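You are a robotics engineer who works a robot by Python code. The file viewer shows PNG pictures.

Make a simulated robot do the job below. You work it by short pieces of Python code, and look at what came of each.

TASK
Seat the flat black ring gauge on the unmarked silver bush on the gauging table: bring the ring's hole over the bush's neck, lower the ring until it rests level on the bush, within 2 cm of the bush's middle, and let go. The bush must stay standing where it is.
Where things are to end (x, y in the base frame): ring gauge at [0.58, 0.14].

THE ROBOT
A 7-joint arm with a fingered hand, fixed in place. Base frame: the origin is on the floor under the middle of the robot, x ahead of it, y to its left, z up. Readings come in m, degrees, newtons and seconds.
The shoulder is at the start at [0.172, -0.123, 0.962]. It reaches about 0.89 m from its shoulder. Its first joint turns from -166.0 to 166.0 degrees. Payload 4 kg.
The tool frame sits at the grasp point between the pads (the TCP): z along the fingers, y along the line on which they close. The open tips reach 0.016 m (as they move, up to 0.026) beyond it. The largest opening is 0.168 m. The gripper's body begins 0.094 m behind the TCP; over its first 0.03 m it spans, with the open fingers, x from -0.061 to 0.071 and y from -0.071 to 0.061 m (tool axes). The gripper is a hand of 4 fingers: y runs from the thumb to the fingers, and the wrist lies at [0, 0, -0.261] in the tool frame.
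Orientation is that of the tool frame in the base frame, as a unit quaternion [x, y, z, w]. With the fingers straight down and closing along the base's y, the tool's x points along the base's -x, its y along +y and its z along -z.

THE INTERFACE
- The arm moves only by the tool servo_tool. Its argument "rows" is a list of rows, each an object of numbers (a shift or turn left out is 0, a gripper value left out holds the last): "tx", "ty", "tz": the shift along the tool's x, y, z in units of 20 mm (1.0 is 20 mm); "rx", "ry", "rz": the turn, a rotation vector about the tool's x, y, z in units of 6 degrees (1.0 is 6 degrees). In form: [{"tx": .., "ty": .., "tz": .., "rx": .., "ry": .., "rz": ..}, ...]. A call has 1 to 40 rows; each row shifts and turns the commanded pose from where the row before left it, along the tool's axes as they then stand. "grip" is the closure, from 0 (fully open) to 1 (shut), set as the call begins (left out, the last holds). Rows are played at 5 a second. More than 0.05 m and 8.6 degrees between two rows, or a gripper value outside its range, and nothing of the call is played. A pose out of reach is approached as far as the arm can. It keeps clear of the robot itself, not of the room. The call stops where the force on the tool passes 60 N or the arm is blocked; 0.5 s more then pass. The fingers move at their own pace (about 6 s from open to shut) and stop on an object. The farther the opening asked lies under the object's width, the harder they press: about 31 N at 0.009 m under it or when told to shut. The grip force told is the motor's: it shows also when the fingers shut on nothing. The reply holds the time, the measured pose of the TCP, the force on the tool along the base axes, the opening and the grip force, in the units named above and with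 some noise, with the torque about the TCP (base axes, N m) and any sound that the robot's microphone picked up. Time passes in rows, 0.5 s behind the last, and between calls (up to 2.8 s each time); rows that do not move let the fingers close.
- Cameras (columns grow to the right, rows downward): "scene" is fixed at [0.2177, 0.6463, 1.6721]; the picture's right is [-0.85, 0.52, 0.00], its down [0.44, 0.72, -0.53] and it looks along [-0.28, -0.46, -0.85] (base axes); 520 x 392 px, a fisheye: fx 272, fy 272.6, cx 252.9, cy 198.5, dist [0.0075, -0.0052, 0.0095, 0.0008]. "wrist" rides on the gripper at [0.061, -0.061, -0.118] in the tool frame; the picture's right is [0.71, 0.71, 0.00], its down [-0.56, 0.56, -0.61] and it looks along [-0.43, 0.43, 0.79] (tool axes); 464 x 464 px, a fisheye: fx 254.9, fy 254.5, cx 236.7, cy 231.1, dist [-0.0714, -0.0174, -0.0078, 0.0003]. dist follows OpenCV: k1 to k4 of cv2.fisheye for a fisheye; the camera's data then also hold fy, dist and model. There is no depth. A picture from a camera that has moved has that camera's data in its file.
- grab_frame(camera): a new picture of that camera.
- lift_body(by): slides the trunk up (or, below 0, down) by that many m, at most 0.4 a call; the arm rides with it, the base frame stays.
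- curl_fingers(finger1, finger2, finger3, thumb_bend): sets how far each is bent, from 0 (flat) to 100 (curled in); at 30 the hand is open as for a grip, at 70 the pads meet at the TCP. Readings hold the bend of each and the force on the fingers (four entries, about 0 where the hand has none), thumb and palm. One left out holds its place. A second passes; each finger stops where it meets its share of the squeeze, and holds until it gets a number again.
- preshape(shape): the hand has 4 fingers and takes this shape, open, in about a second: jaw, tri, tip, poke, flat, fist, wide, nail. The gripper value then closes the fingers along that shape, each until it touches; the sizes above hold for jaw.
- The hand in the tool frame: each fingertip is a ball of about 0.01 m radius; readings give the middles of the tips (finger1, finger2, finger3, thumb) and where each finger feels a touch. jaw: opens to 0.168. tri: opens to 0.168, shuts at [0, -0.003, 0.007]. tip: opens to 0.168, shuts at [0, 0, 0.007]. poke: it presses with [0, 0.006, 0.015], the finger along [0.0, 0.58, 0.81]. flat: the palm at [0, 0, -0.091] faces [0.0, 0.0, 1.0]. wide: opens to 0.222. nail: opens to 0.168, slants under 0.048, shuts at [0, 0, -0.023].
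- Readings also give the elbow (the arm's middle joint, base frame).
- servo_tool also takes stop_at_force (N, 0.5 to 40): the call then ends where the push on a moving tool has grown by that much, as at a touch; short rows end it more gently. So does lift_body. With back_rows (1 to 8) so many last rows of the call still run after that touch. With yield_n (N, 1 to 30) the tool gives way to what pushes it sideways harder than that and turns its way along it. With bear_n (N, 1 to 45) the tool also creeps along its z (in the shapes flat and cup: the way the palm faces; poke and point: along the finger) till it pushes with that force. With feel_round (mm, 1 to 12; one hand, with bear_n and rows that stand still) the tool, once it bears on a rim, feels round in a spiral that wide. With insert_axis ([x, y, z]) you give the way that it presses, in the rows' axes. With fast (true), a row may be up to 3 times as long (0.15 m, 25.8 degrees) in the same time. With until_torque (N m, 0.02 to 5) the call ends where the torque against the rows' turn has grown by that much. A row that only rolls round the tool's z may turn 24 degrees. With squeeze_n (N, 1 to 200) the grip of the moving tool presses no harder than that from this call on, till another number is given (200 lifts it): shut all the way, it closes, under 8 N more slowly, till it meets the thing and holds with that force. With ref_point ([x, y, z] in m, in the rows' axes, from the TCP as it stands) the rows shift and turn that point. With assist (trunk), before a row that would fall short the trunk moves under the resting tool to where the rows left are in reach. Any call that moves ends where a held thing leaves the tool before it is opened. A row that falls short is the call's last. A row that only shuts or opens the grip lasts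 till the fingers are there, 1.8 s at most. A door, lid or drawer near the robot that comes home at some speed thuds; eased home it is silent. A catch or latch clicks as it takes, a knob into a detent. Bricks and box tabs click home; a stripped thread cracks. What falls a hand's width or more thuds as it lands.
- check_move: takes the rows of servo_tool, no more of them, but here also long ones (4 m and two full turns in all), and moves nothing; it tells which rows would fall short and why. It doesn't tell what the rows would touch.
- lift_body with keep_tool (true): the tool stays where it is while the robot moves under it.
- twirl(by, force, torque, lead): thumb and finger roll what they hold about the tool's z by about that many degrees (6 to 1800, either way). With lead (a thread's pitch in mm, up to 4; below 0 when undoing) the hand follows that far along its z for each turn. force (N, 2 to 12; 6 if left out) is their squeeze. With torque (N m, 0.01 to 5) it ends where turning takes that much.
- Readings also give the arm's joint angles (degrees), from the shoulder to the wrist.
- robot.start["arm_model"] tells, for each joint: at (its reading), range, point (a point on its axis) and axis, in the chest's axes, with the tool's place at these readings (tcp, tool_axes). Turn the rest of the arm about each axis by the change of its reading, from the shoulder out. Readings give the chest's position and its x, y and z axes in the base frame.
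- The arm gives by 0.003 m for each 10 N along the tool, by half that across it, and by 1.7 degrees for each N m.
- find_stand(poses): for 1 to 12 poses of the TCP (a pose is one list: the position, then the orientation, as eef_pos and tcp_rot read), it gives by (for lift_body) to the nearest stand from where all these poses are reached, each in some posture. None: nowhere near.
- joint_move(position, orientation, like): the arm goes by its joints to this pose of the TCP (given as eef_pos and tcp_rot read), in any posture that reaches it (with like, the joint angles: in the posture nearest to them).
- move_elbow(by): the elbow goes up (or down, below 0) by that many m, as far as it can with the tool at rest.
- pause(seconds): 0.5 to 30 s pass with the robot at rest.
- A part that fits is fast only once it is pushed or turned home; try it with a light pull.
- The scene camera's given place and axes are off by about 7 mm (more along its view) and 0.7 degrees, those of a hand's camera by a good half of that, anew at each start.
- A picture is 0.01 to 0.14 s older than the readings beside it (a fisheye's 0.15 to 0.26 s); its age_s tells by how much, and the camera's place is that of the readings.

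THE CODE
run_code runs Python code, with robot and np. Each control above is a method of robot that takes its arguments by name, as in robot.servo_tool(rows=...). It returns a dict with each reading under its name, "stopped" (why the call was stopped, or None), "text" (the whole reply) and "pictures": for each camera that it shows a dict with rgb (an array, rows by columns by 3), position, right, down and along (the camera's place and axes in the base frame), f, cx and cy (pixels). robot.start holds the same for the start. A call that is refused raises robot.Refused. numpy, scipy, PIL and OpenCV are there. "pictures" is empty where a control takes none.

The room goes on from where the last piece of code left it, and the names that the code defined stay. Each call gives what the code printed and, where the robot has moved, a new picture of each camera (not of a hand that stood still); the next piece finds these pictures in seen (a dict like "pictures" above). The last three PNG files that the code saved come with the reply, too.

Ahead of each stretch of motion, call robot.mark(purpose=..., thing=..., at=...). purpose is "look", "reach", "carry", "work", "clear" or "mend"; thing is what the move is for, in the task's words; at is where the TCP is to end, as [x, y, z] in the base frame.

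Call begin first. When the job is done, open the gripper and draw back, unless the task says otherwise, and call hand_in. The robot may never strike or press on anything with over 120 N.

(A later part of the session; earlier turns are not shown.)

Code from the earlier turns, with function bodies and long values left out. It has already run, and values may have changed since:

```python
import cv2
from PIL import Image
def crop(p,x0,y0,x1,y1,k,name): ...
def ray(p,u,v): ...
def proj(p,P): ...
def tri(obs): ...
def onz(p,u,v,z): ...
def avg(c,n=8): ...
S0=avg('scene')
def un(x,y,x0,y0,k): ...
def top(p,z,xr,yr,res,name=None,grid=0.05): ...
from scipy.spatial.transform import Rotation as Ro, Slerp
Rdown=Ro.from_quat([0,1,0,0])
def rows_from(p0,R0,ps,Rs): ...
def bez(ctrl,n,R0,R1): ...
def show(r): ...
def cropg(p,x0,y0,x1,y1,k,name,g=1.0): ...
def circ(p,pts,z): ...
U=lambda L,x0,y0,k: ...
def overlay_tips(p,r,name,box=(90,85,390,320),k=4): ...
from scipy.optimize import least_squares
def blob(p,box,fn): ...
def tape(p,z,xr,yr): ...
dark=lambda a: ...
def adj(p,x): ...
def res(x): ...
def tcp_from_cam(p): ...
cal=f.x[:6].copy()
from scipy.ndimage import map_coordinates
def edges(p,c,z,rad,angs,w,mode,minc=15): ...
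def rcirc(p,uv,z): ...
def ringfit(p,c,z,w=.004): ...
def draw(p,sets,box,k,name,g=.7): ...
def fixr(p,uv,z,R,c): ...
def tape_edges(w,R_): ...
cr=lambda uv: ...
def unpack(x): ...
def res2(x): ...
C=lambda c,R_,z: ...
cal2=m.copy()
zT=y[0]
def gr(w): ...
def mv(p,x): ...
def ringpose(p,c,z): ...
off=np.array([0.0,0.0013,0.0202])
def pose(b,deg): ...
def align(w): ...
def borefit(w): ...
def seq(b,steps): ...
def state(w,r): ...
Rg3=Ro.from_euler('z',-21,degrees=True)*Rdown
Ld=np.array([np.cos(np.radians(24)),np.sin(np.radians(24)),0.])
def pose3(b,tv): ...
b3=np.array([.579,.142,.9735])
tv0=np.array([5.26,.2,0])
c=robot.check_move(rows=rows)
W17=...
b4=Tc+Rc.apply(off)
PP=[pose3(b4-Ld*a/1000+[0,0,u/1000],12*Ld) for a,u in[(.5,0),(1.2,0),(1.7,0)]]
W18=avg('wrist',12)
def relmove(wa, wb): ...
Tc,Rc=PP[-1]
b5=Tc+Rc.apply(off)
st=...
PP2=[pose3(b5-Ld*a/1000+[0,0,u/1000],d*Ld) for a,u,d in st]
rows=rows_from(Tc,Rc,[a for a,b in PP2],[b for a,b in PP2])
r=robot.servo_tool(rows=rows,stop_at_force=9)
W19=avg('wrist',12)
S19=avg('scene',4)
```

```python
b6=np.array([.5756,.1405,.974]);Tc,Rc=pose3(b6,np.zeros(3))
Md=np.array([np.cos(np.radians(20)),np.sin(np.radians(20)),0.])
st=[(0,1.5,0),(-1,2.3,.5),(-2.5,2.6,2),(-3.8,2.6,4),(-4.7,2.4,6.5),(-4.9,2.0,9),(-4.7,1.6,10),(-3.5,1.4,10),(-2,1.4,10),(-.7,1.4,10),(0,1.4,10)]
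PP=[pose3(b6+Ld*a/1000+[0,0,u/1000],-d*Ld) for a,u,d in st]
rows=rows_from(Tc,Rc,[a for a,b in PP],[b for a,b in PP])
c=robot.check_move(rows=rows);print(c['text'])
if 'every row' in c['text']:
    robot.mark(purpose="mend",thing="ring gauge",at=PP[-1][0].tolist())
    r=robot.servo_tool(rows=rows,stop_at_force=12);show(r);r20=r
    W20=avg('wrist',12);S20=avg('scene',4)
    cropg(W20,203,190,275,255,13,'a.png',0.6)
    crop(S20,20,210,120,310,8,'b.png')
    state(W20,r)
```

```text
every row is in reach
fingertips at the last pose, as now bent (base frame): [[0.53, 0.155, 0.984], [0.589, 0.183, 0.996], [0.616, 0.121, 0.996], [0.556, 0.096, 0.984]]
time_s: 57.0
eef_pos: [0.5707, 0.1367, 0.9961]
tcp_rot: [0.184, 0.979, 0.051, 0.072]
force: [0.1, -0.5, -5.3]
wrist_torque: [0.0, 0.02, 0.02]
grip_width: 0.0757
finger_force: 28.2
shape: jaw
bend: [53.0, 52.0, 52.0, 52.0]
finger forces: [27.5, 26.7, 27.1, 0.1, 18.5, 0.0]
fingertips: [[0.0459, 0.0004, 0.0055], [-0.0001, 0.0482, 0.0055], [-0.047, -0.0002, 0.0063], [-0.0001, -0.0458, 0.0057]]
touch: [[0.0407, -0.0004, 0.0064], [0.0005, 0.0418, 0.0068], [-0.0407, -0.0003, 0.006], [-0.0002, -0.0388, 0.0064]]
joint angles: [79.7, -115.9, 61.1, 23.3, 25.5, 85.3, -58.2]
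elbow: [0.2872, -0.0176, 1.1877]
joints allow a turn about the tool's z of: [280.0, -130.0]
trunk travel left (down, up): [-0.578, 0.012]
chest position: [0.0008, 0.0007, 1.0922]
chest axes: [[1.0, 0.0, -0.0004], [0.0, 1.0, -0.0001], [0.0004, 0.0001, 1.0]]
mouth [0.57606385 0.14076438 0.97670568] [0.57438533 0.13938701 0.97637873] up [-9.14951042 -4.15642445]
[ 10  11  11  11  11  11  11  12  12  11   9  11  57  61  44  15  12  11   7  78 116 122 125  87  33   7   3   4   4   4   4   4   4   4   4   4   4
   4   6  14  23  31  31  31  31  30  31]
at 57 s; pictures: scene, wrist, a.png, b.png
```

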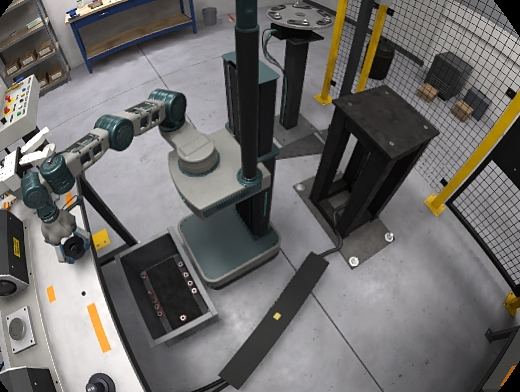

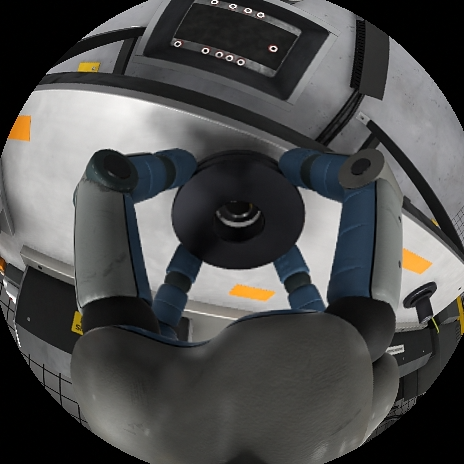

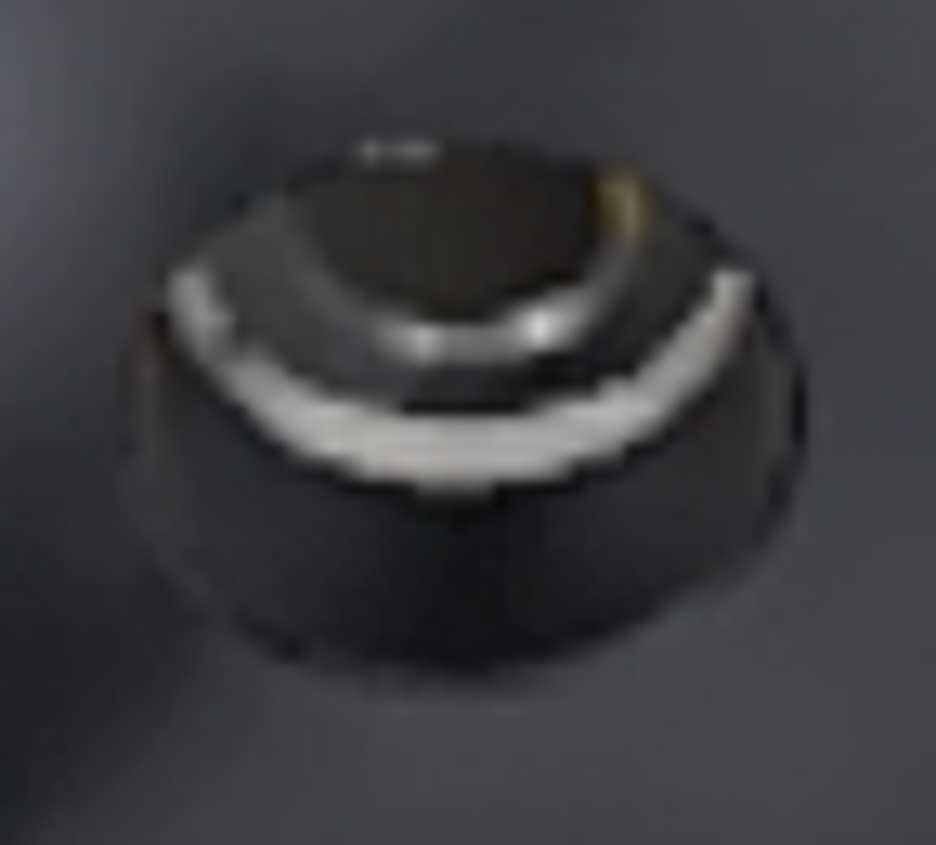

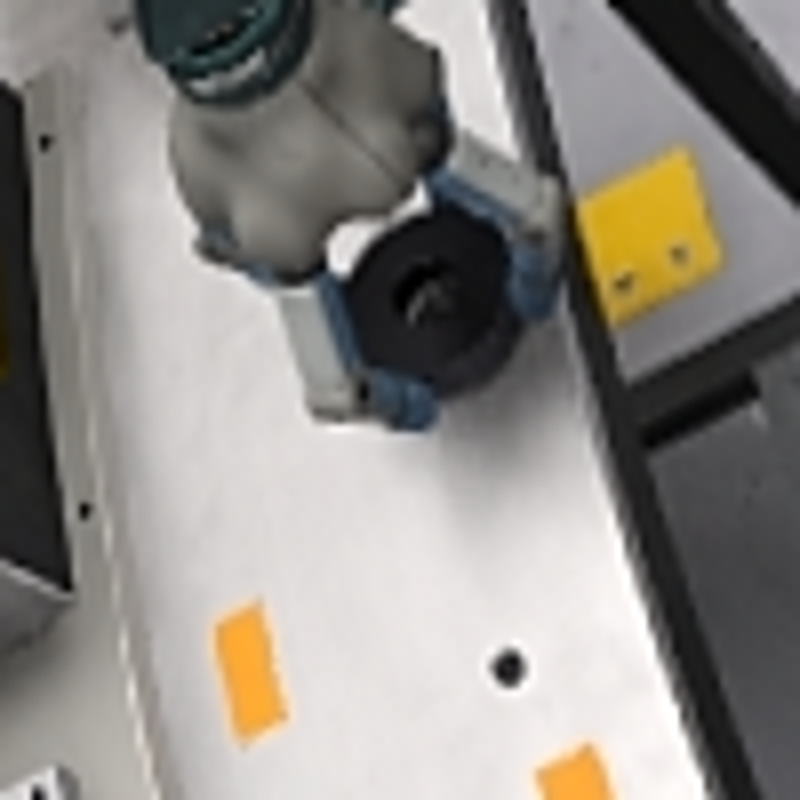

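```python
Tc,Rc=PP[-1];b7=Tc+Rc.apply(off)
st=[(.5,0,10),(1.5,0,9.7),(2.6,-.1,8.8),(3.6,-.3,7.6),(4.5,-.5,6.3),(5.3,-.7,5),(6,-.9,3.8),(6.6,-1.2,2.7),(7,-1.5,1.7),(7.3,-1.8,.8),(7.4,-2.2,.2),(7.4,-3,0),(7.4,-4,0),(7.4,-5,0),(7.4,-6,0),(7.4,-7,0),(7.4,-8,0)]
PP2=[pose3(b7+Md*a/1000+[0,0,u/1000],-d*Ld) for a,u,d in st]
rows=rows_from(Tc,Rc,[a for a,b in PP2],[b for a,b in PP2])
c=robot.check_move(rows=rows);print(c['text'])
if 'every row' in c['text']:
    robot.mark(purpose="mend",thing="ring gauge",at=PP2[-1][0].tolist())
    r=robot.servo_tool(rows=rows,stop_at_force=10);show(r);r21=r
    W21=avg('wrist',12);S21=avg('scene',4)
    cropg(W21,203,190,275,255,13,'a.png',0.6)
    crop(S21,20,210,120,310,8,'b.png')
    state(W21,r)
```

```text
every row is in reach
fingertips at the last pose, as now bent (base frame): [[0.538, 0.158, 0.982], [0.599, 0.186, 0.982], [0.625, 0.125, 0.982], [0.565, 0.099, 0.982]]
time_s: 60.8
eef_pos: [0.5811, 0.1417, 0.9949]
tcp_rot: [0.186, 0.983, 0.004, 0.001]
force: [0.1, -0.7, -3.7]
wrist_torque: [0.0, -0.01, -0.01]
grip_width: 0.0757
finger_force: 27.9
shape: jaw
bend: [53.0, 52.0, 52.0, 52.0]
finger forces: [27.4, 27.2, 27.4, 0.0, 18.6, 0.0]
fingertips: [[0.0459, 0.0004, 0.0055], [-0.0001, 0.0482, 0.0055], [-0.047, -0.0002, 0.0063], [-0.0001, -0.0458, 0.0057]]
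touch: [[0.0401, -0.0002, 0.0066], [-0.0004, 0.0418, 0.0062], [-0.0408, -0.0003, 0.0061], [0.0, -0.0389, 0.006]]
joint angles: [57.8, -94.2, 54.5, 34.7, 24.0, 90.5, -56.3]
elbow: [0.3356, -0.0037, 1.2167]
joints allow a turn about the tool's z of: [280.0, -210.0]
trunk travel left (down, up): [-0.578, 0.012]
chest position: [0.0007, 0.0007, 1.0921]
chest axes: [[1.0, 0.0, -0.0003], [0.0, 1.0, -0.0001], [0.0003, 0.0001, 1.0]]
stopped in row 16: the force on the tool changed by as much as was asked; the commanded pose now lies on the row's line, as far along as the tool got
mouth [0.58163582 0.14269441 0.97600262] [0.58164465 0.14306129 0.97471138] up [-0.06593207 -0.33452656]
[13 14 14 13 13 14 14 13 14 13 13 13 26 32 35 34 34 33 31 31 34 42 48 38 20 13 13 14 14 14 15 15 15 16 16 16 16 17 17 21 23 24 24 24 24 24 24]
at 61 s; pictures: scene, wrist, a.png, b.png
```

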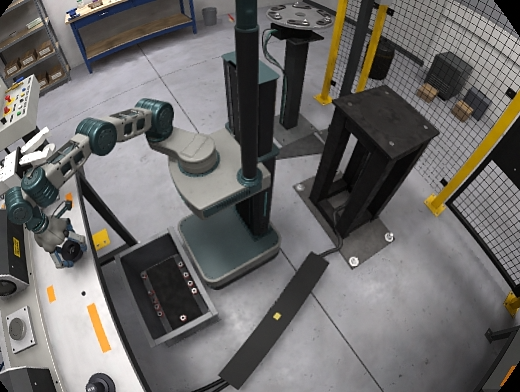

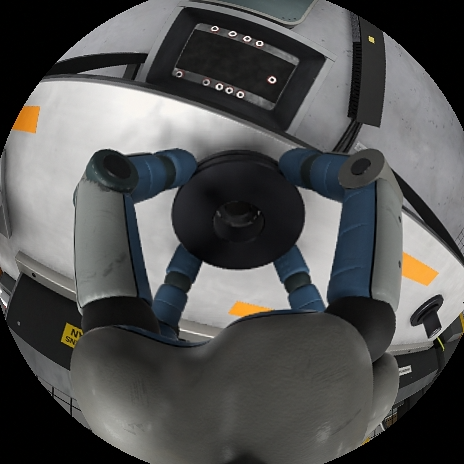

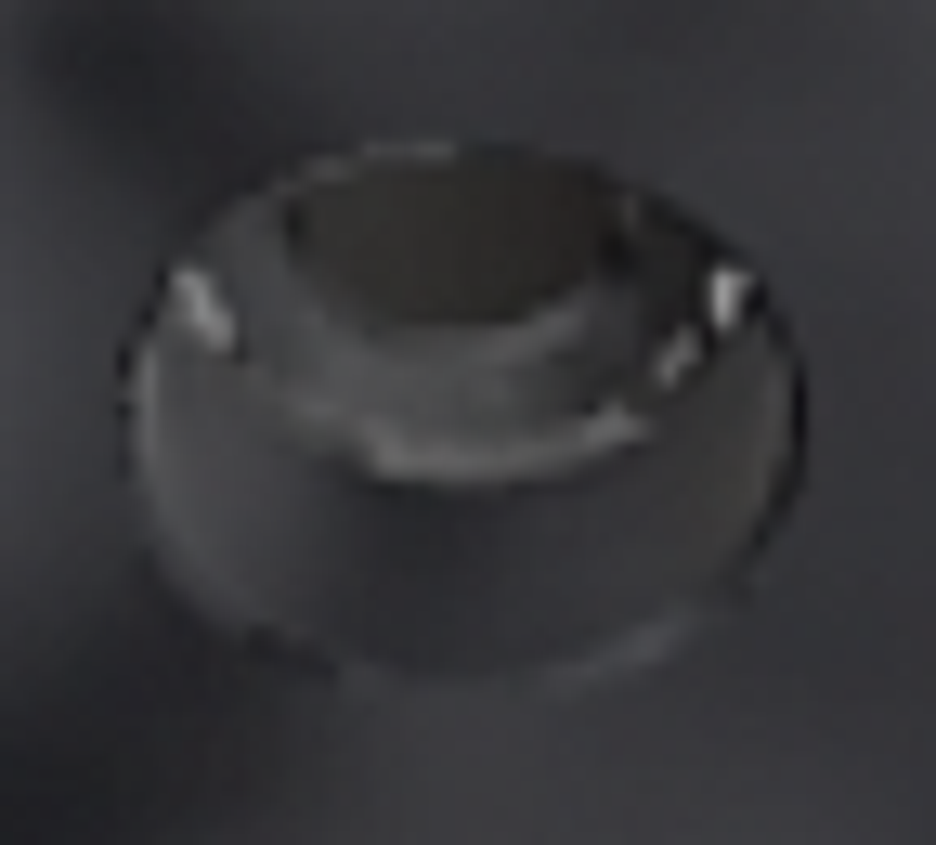

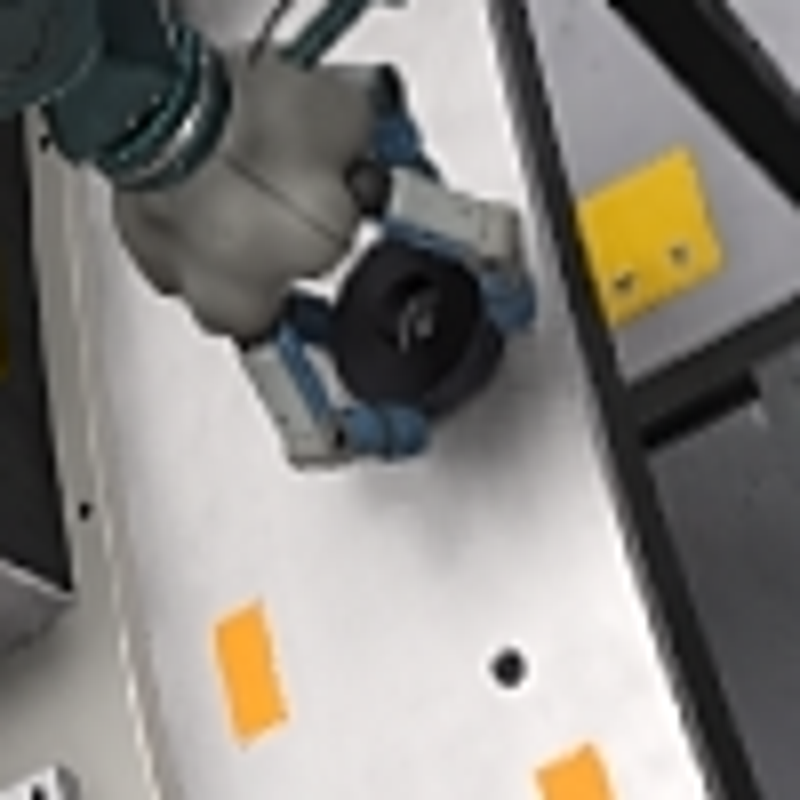

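```python
robot.mark(purpose="clear",thing="ring gauge",at=[0.581,0.142,0.995])
r=robot.servo_tool(rows=[dict(tz=.05)]+[{"tz":0}]*4,grip=0.46);show(r);r22=r
W22=avg('wrist',12);S22=avg('scene',6)
cropg(W22,203,190,275,255,13,'a.png',0.6)
crop(S22,20,210,120,310,8,'b.png')
cropg(W22,140,120,340,300,5,'c.png',0.6)
state(W22,r)
t,R_=tcp_from_cam(W22);print(ringpose(adj(W22,cal),(t[0]+.001,t[1]+.0006),t[2]-.0045))
```

```text
time_s: 61.9
eef_pos: [0.5807, 0.1411, 0.9935]
tcp_rot: [0.186, 0.983, 0.004, 0.001]
force: [0.1, 0.1, -0.8]
mean force: [-0.07, 0.08, 0.7]
wrist_torque: [0.02, 0.03, 0.01]
grip_width: 0.0915
finger_force: 0.0
shape: jaw
bend: [48.0, 48.0, 48.0, 48.0]
finger forces: [0.1, 0.0, 0.1, 0.0, 0.0, 0.1]
fingertips: [[0.0543, 0.0001, 0.006], [-0.0004, 0.055, 0.0058], [-0.0547, -0.0002, 0.0061], [0.0002, -0.0555, 0.0063]]
joint angles: [58.0, -94.3, 54.9, 34.3, 24.0, 90.5, -56.3]
elbow: [0.3365, 0.0024, 1.2159]
joints allow a turn about the tool's z of: [280.0, -210.0]
trunk travel left (down, up): [-0.578, 0.012]
chest position: [0.0004, 0.0007, 1.0922]
chest axes: [[1.0, 0.0, 0.0], [0.0, 1.0, -0.0001], [0.0, 0.0001, 1.0]]
mouth [0.58224495 0.14428151 0.97430009] [0.58124465 0.14246129 0.97331138] up [-0.05804886 -0.34629224]
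[14 13 13 13 13 13 13 14 14 14 14 13 13 20 29 30 35 37 36 35 33 30 43 44 38 17 15 17 17 17 17 17 17 17 17 16 15 15 14 16 19 22 23 22 22 22 22]
(array([0.58281, 0.14363, 0.99186]), array([0.21, 0.36]), [56, 4, 0])
at 62 s; pictures: scene, wrist, a.png, b.png, c.png
```

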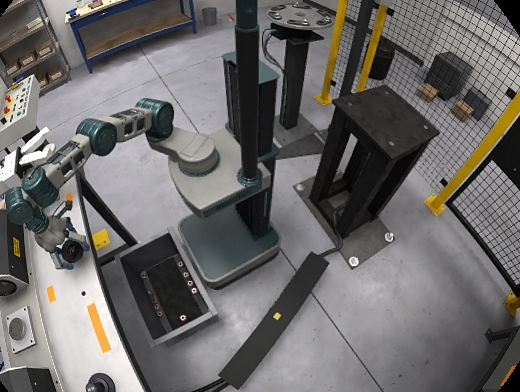

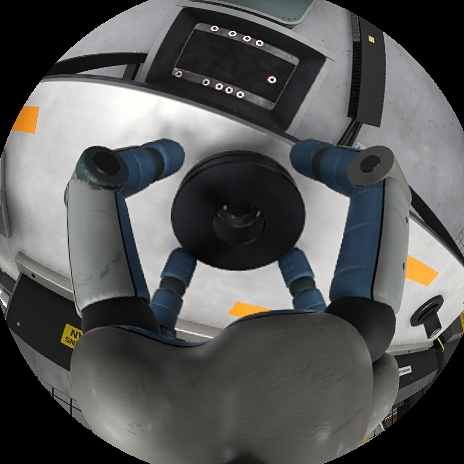

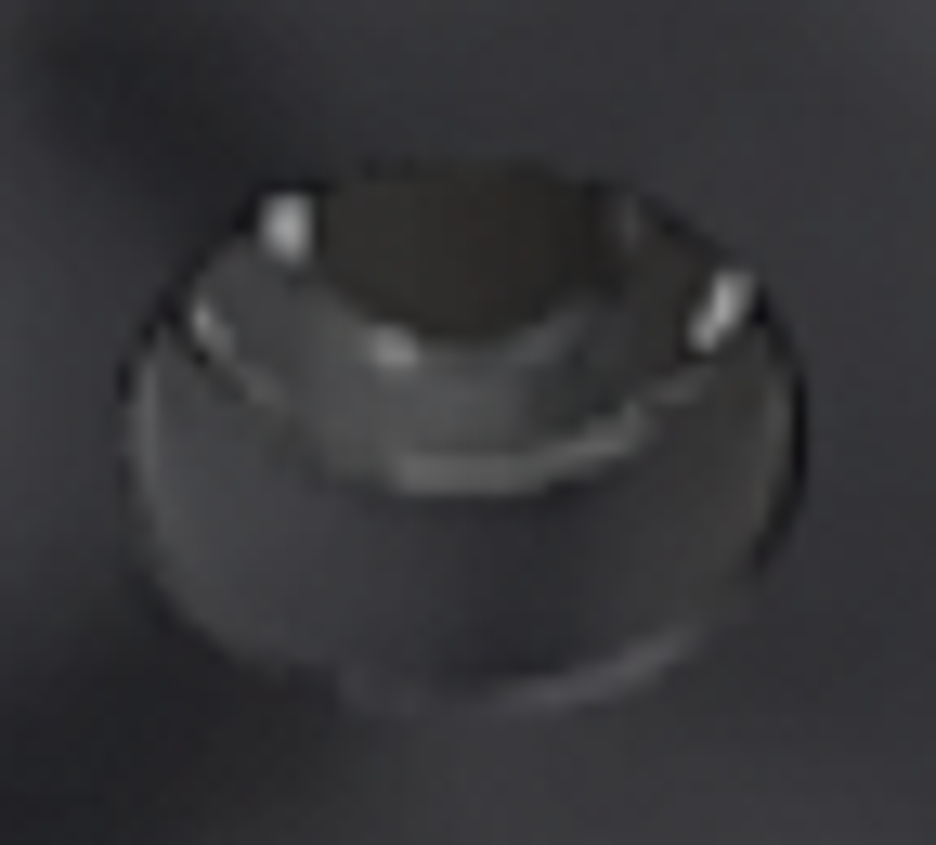

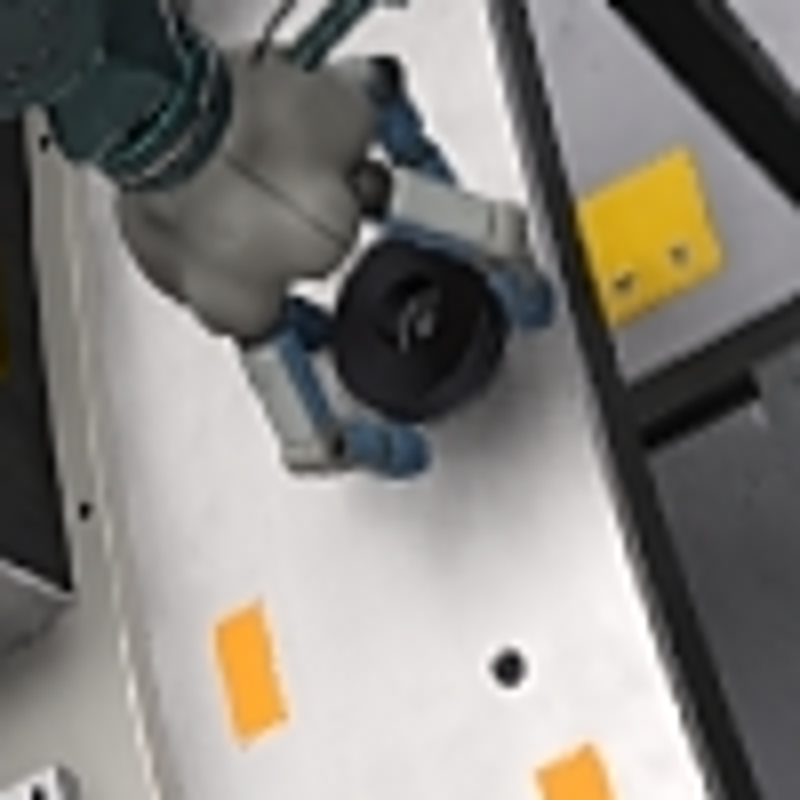

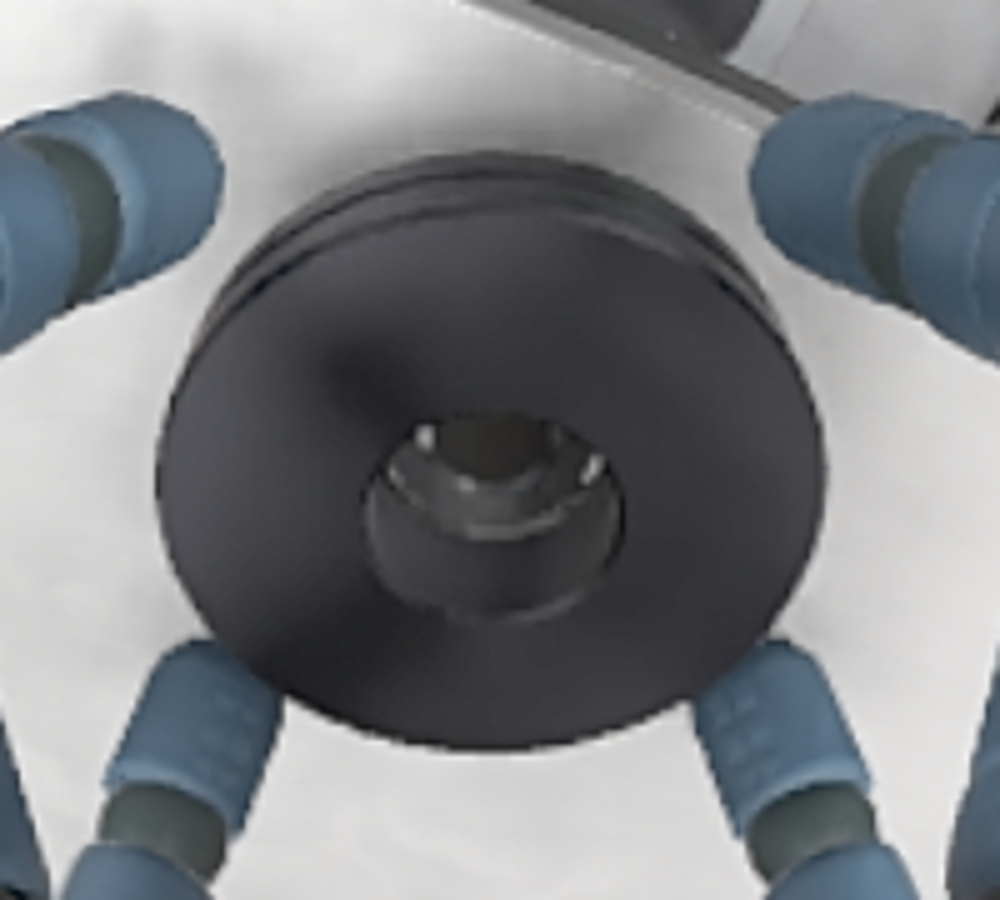

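```python
a=np.array([.581,.1415,.994]);b=np.array([.581,.1415,1.125])
rows,ps=bez([a,b],10,Rg3,Rg3)
c=robot.check_move(rows=rows);print(c['text'])
if 'every row' in c['text']:
    robot.mark(purpose="clear",thing="ring gauge",at=b.tolist())
    r=robot.servo_tool(rows=rows,grip=0.0);show(r)
    W23=avg('wrist',8);S23=avg('scene',6)
    cropg(W23,180,100,300,220,7,'a.png',0.6)
    Image.fromarray(np.hstack([cv2.resize(q['rgb'][130:392,0:160].astype(np.uint8),None,fx=4,fy=4,interpolation=cv2.INTER_CUBIC) for q in(S0,S23)])).save('b.png')
    p=adj(W23,cal);rf=ringfit(p,(.5828,.1436),.992);print(rf[:3]);print(ringpose(p,rf[0],.992))
```

```text
every row is in reach
fingertips at the last pose, as now bent (base frame): [[0.53, 0.161, 1.119], [0.601, 0.192, 1.119], [0.632, 0.121, 1.119], [0.561, 0.09, 1.119]]
time_s: 64.3
eef_pos: [0.5809, 0.1404, 1.1254]
tcp_rot: [0.186, 0.983, 0.004, 0.001]
force: [0.2, 0.5, -0.3]
wrist_torque: [-0.02, 0.0, 0.02]
grip_width: 0.1679
finger_force: 0.1
shape: jaw
bend: [30.0, 30.0, 30.0, 30.0]
finger forces: [0.0, 0.1, 0.0, 0.1, 0.0, 0.0]
fingertips: [[0.0929, 0.0, 0.0074], [0.0006, 0.0933, 0.0072], [-0.0932, -0.0005, 0.0065], [-0.0008, -0.0947, 0.0069]]
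joint angles: [15.2, -42.8, 19.2, 66.5, 3.6, 94.0, -44.7]
elbow: [0.3264, 0.0113, 1.3321]
joints allow a turn about the tool's z of: [250.0, -130.0]
trunk travel left (down, up): [-0.578, 0.012]
chest position: [0.0005, 0.0007, 1.092]
chest axes: [[1.0, 0.0, -0.0001], [0.0, 1.0, -0.0001], [0.0001, 0.0001, 1.0]]
(array([0.58269, 0.14278]), np.float64(0.08112), 0.00016)
(array([0.58278, 0.14285, 0.9938 ]), array([1.78, 0.87]), [83, 19, 2])
at 64 s; pictures: scene, wrist, a.png, b.png
```

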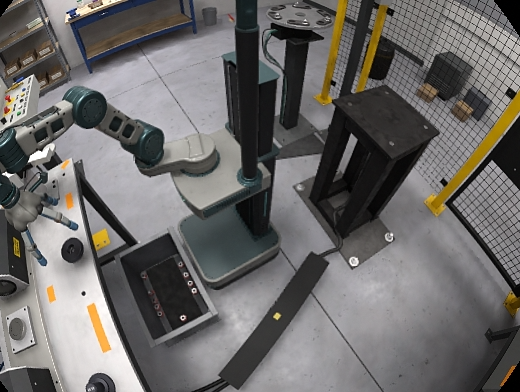

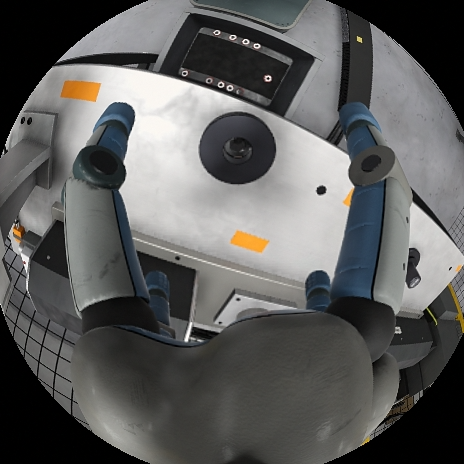

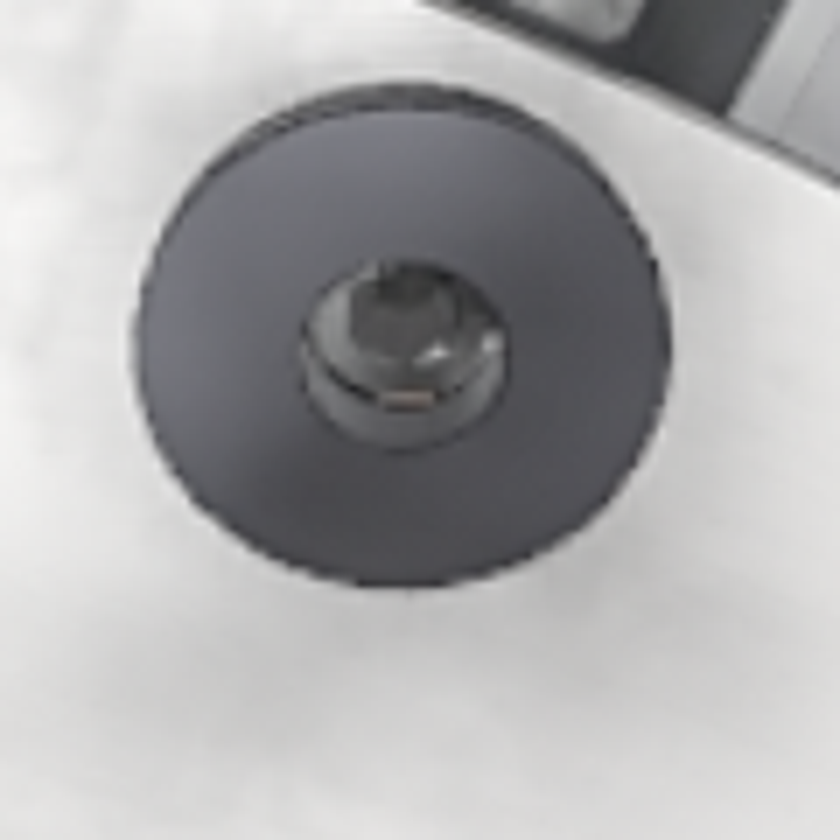

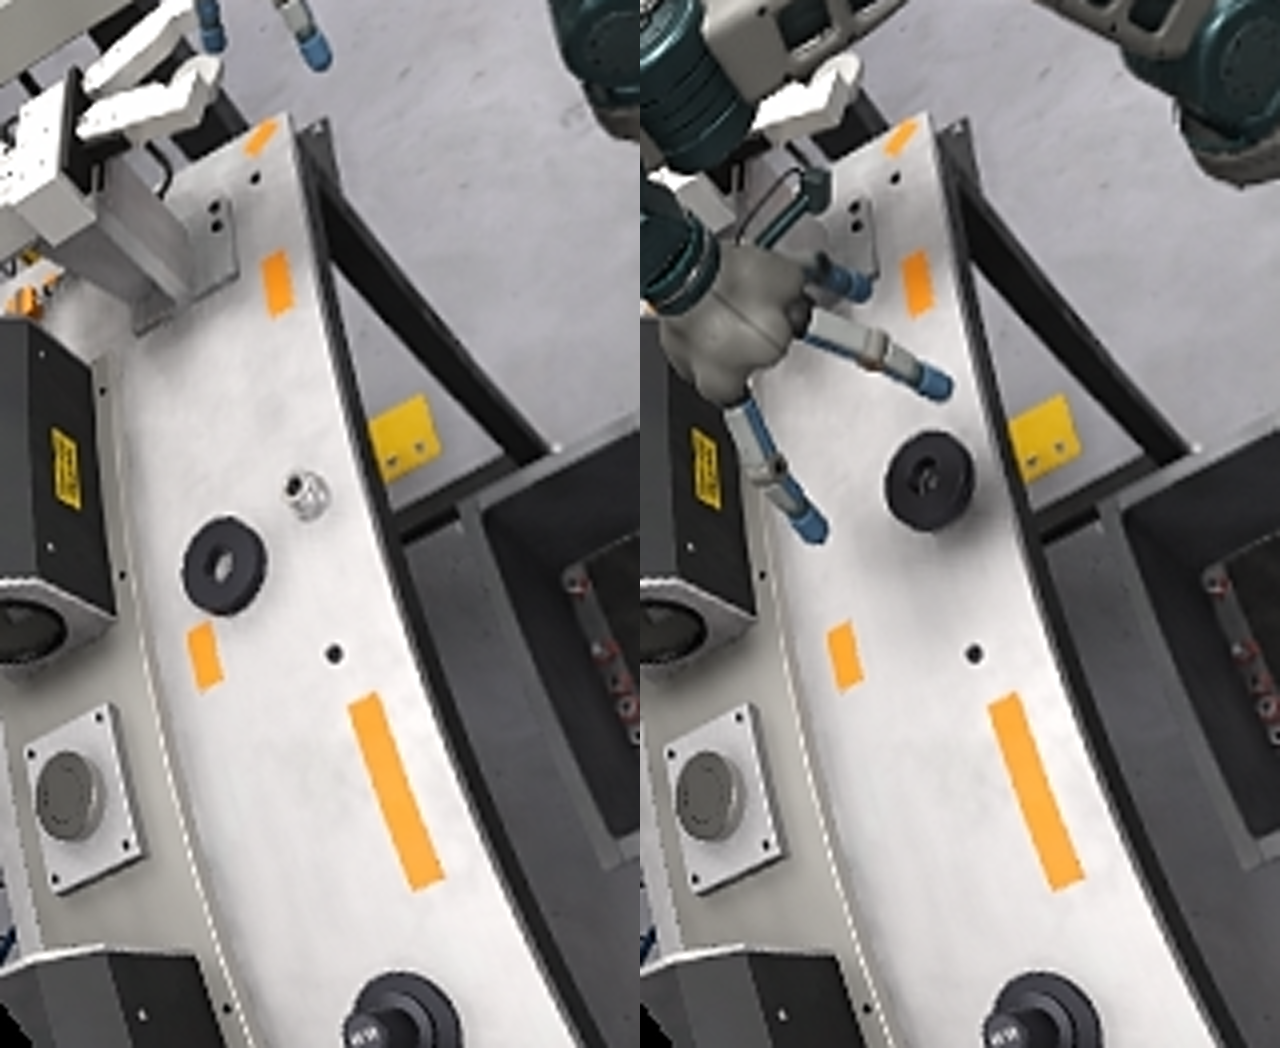

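```python
r=robot.pause(seconds=3);print([l for l in r['text'].splitlines() if 'sound' in l or 'force:' in l])
W24=avg('wrist',8);S24=avg('scene',6)
q=dict(W23);q['rgb']=W24['rgb']
print(ringfit(adj(W23,cal),rf[0],.992)[:3],ringfit(adj(q,cal),rf[0],.992)[:3])
print([np.round(blob(x,(58,235,85,266),dark),2) for x in(S23,S24)])
```

```text
['force: [0.0, -0.3, -0.2]', 'mean force: [-0.04, -0.11, -0.06]', 'finger_force: 0.0']
(array([0.58272, 0.14285]), np.float64(0.08101), 0.00019) (array([0.58263, 0.14263]), np.float64(0.0809), 0.00022)
[array([ 72.87, 250.82]), array([ 72.87, 250.82])]
at 67 s; pictures: scene, wrist
```

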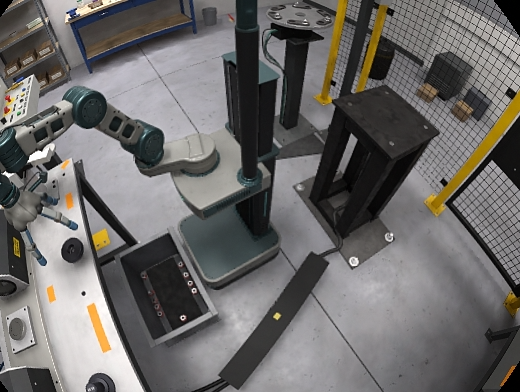

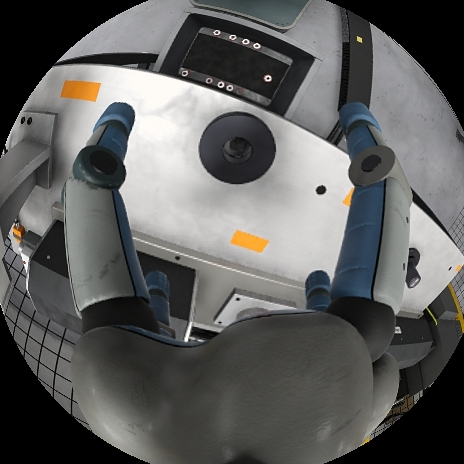

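Request:
hand_in()

```text
Handed in.
```

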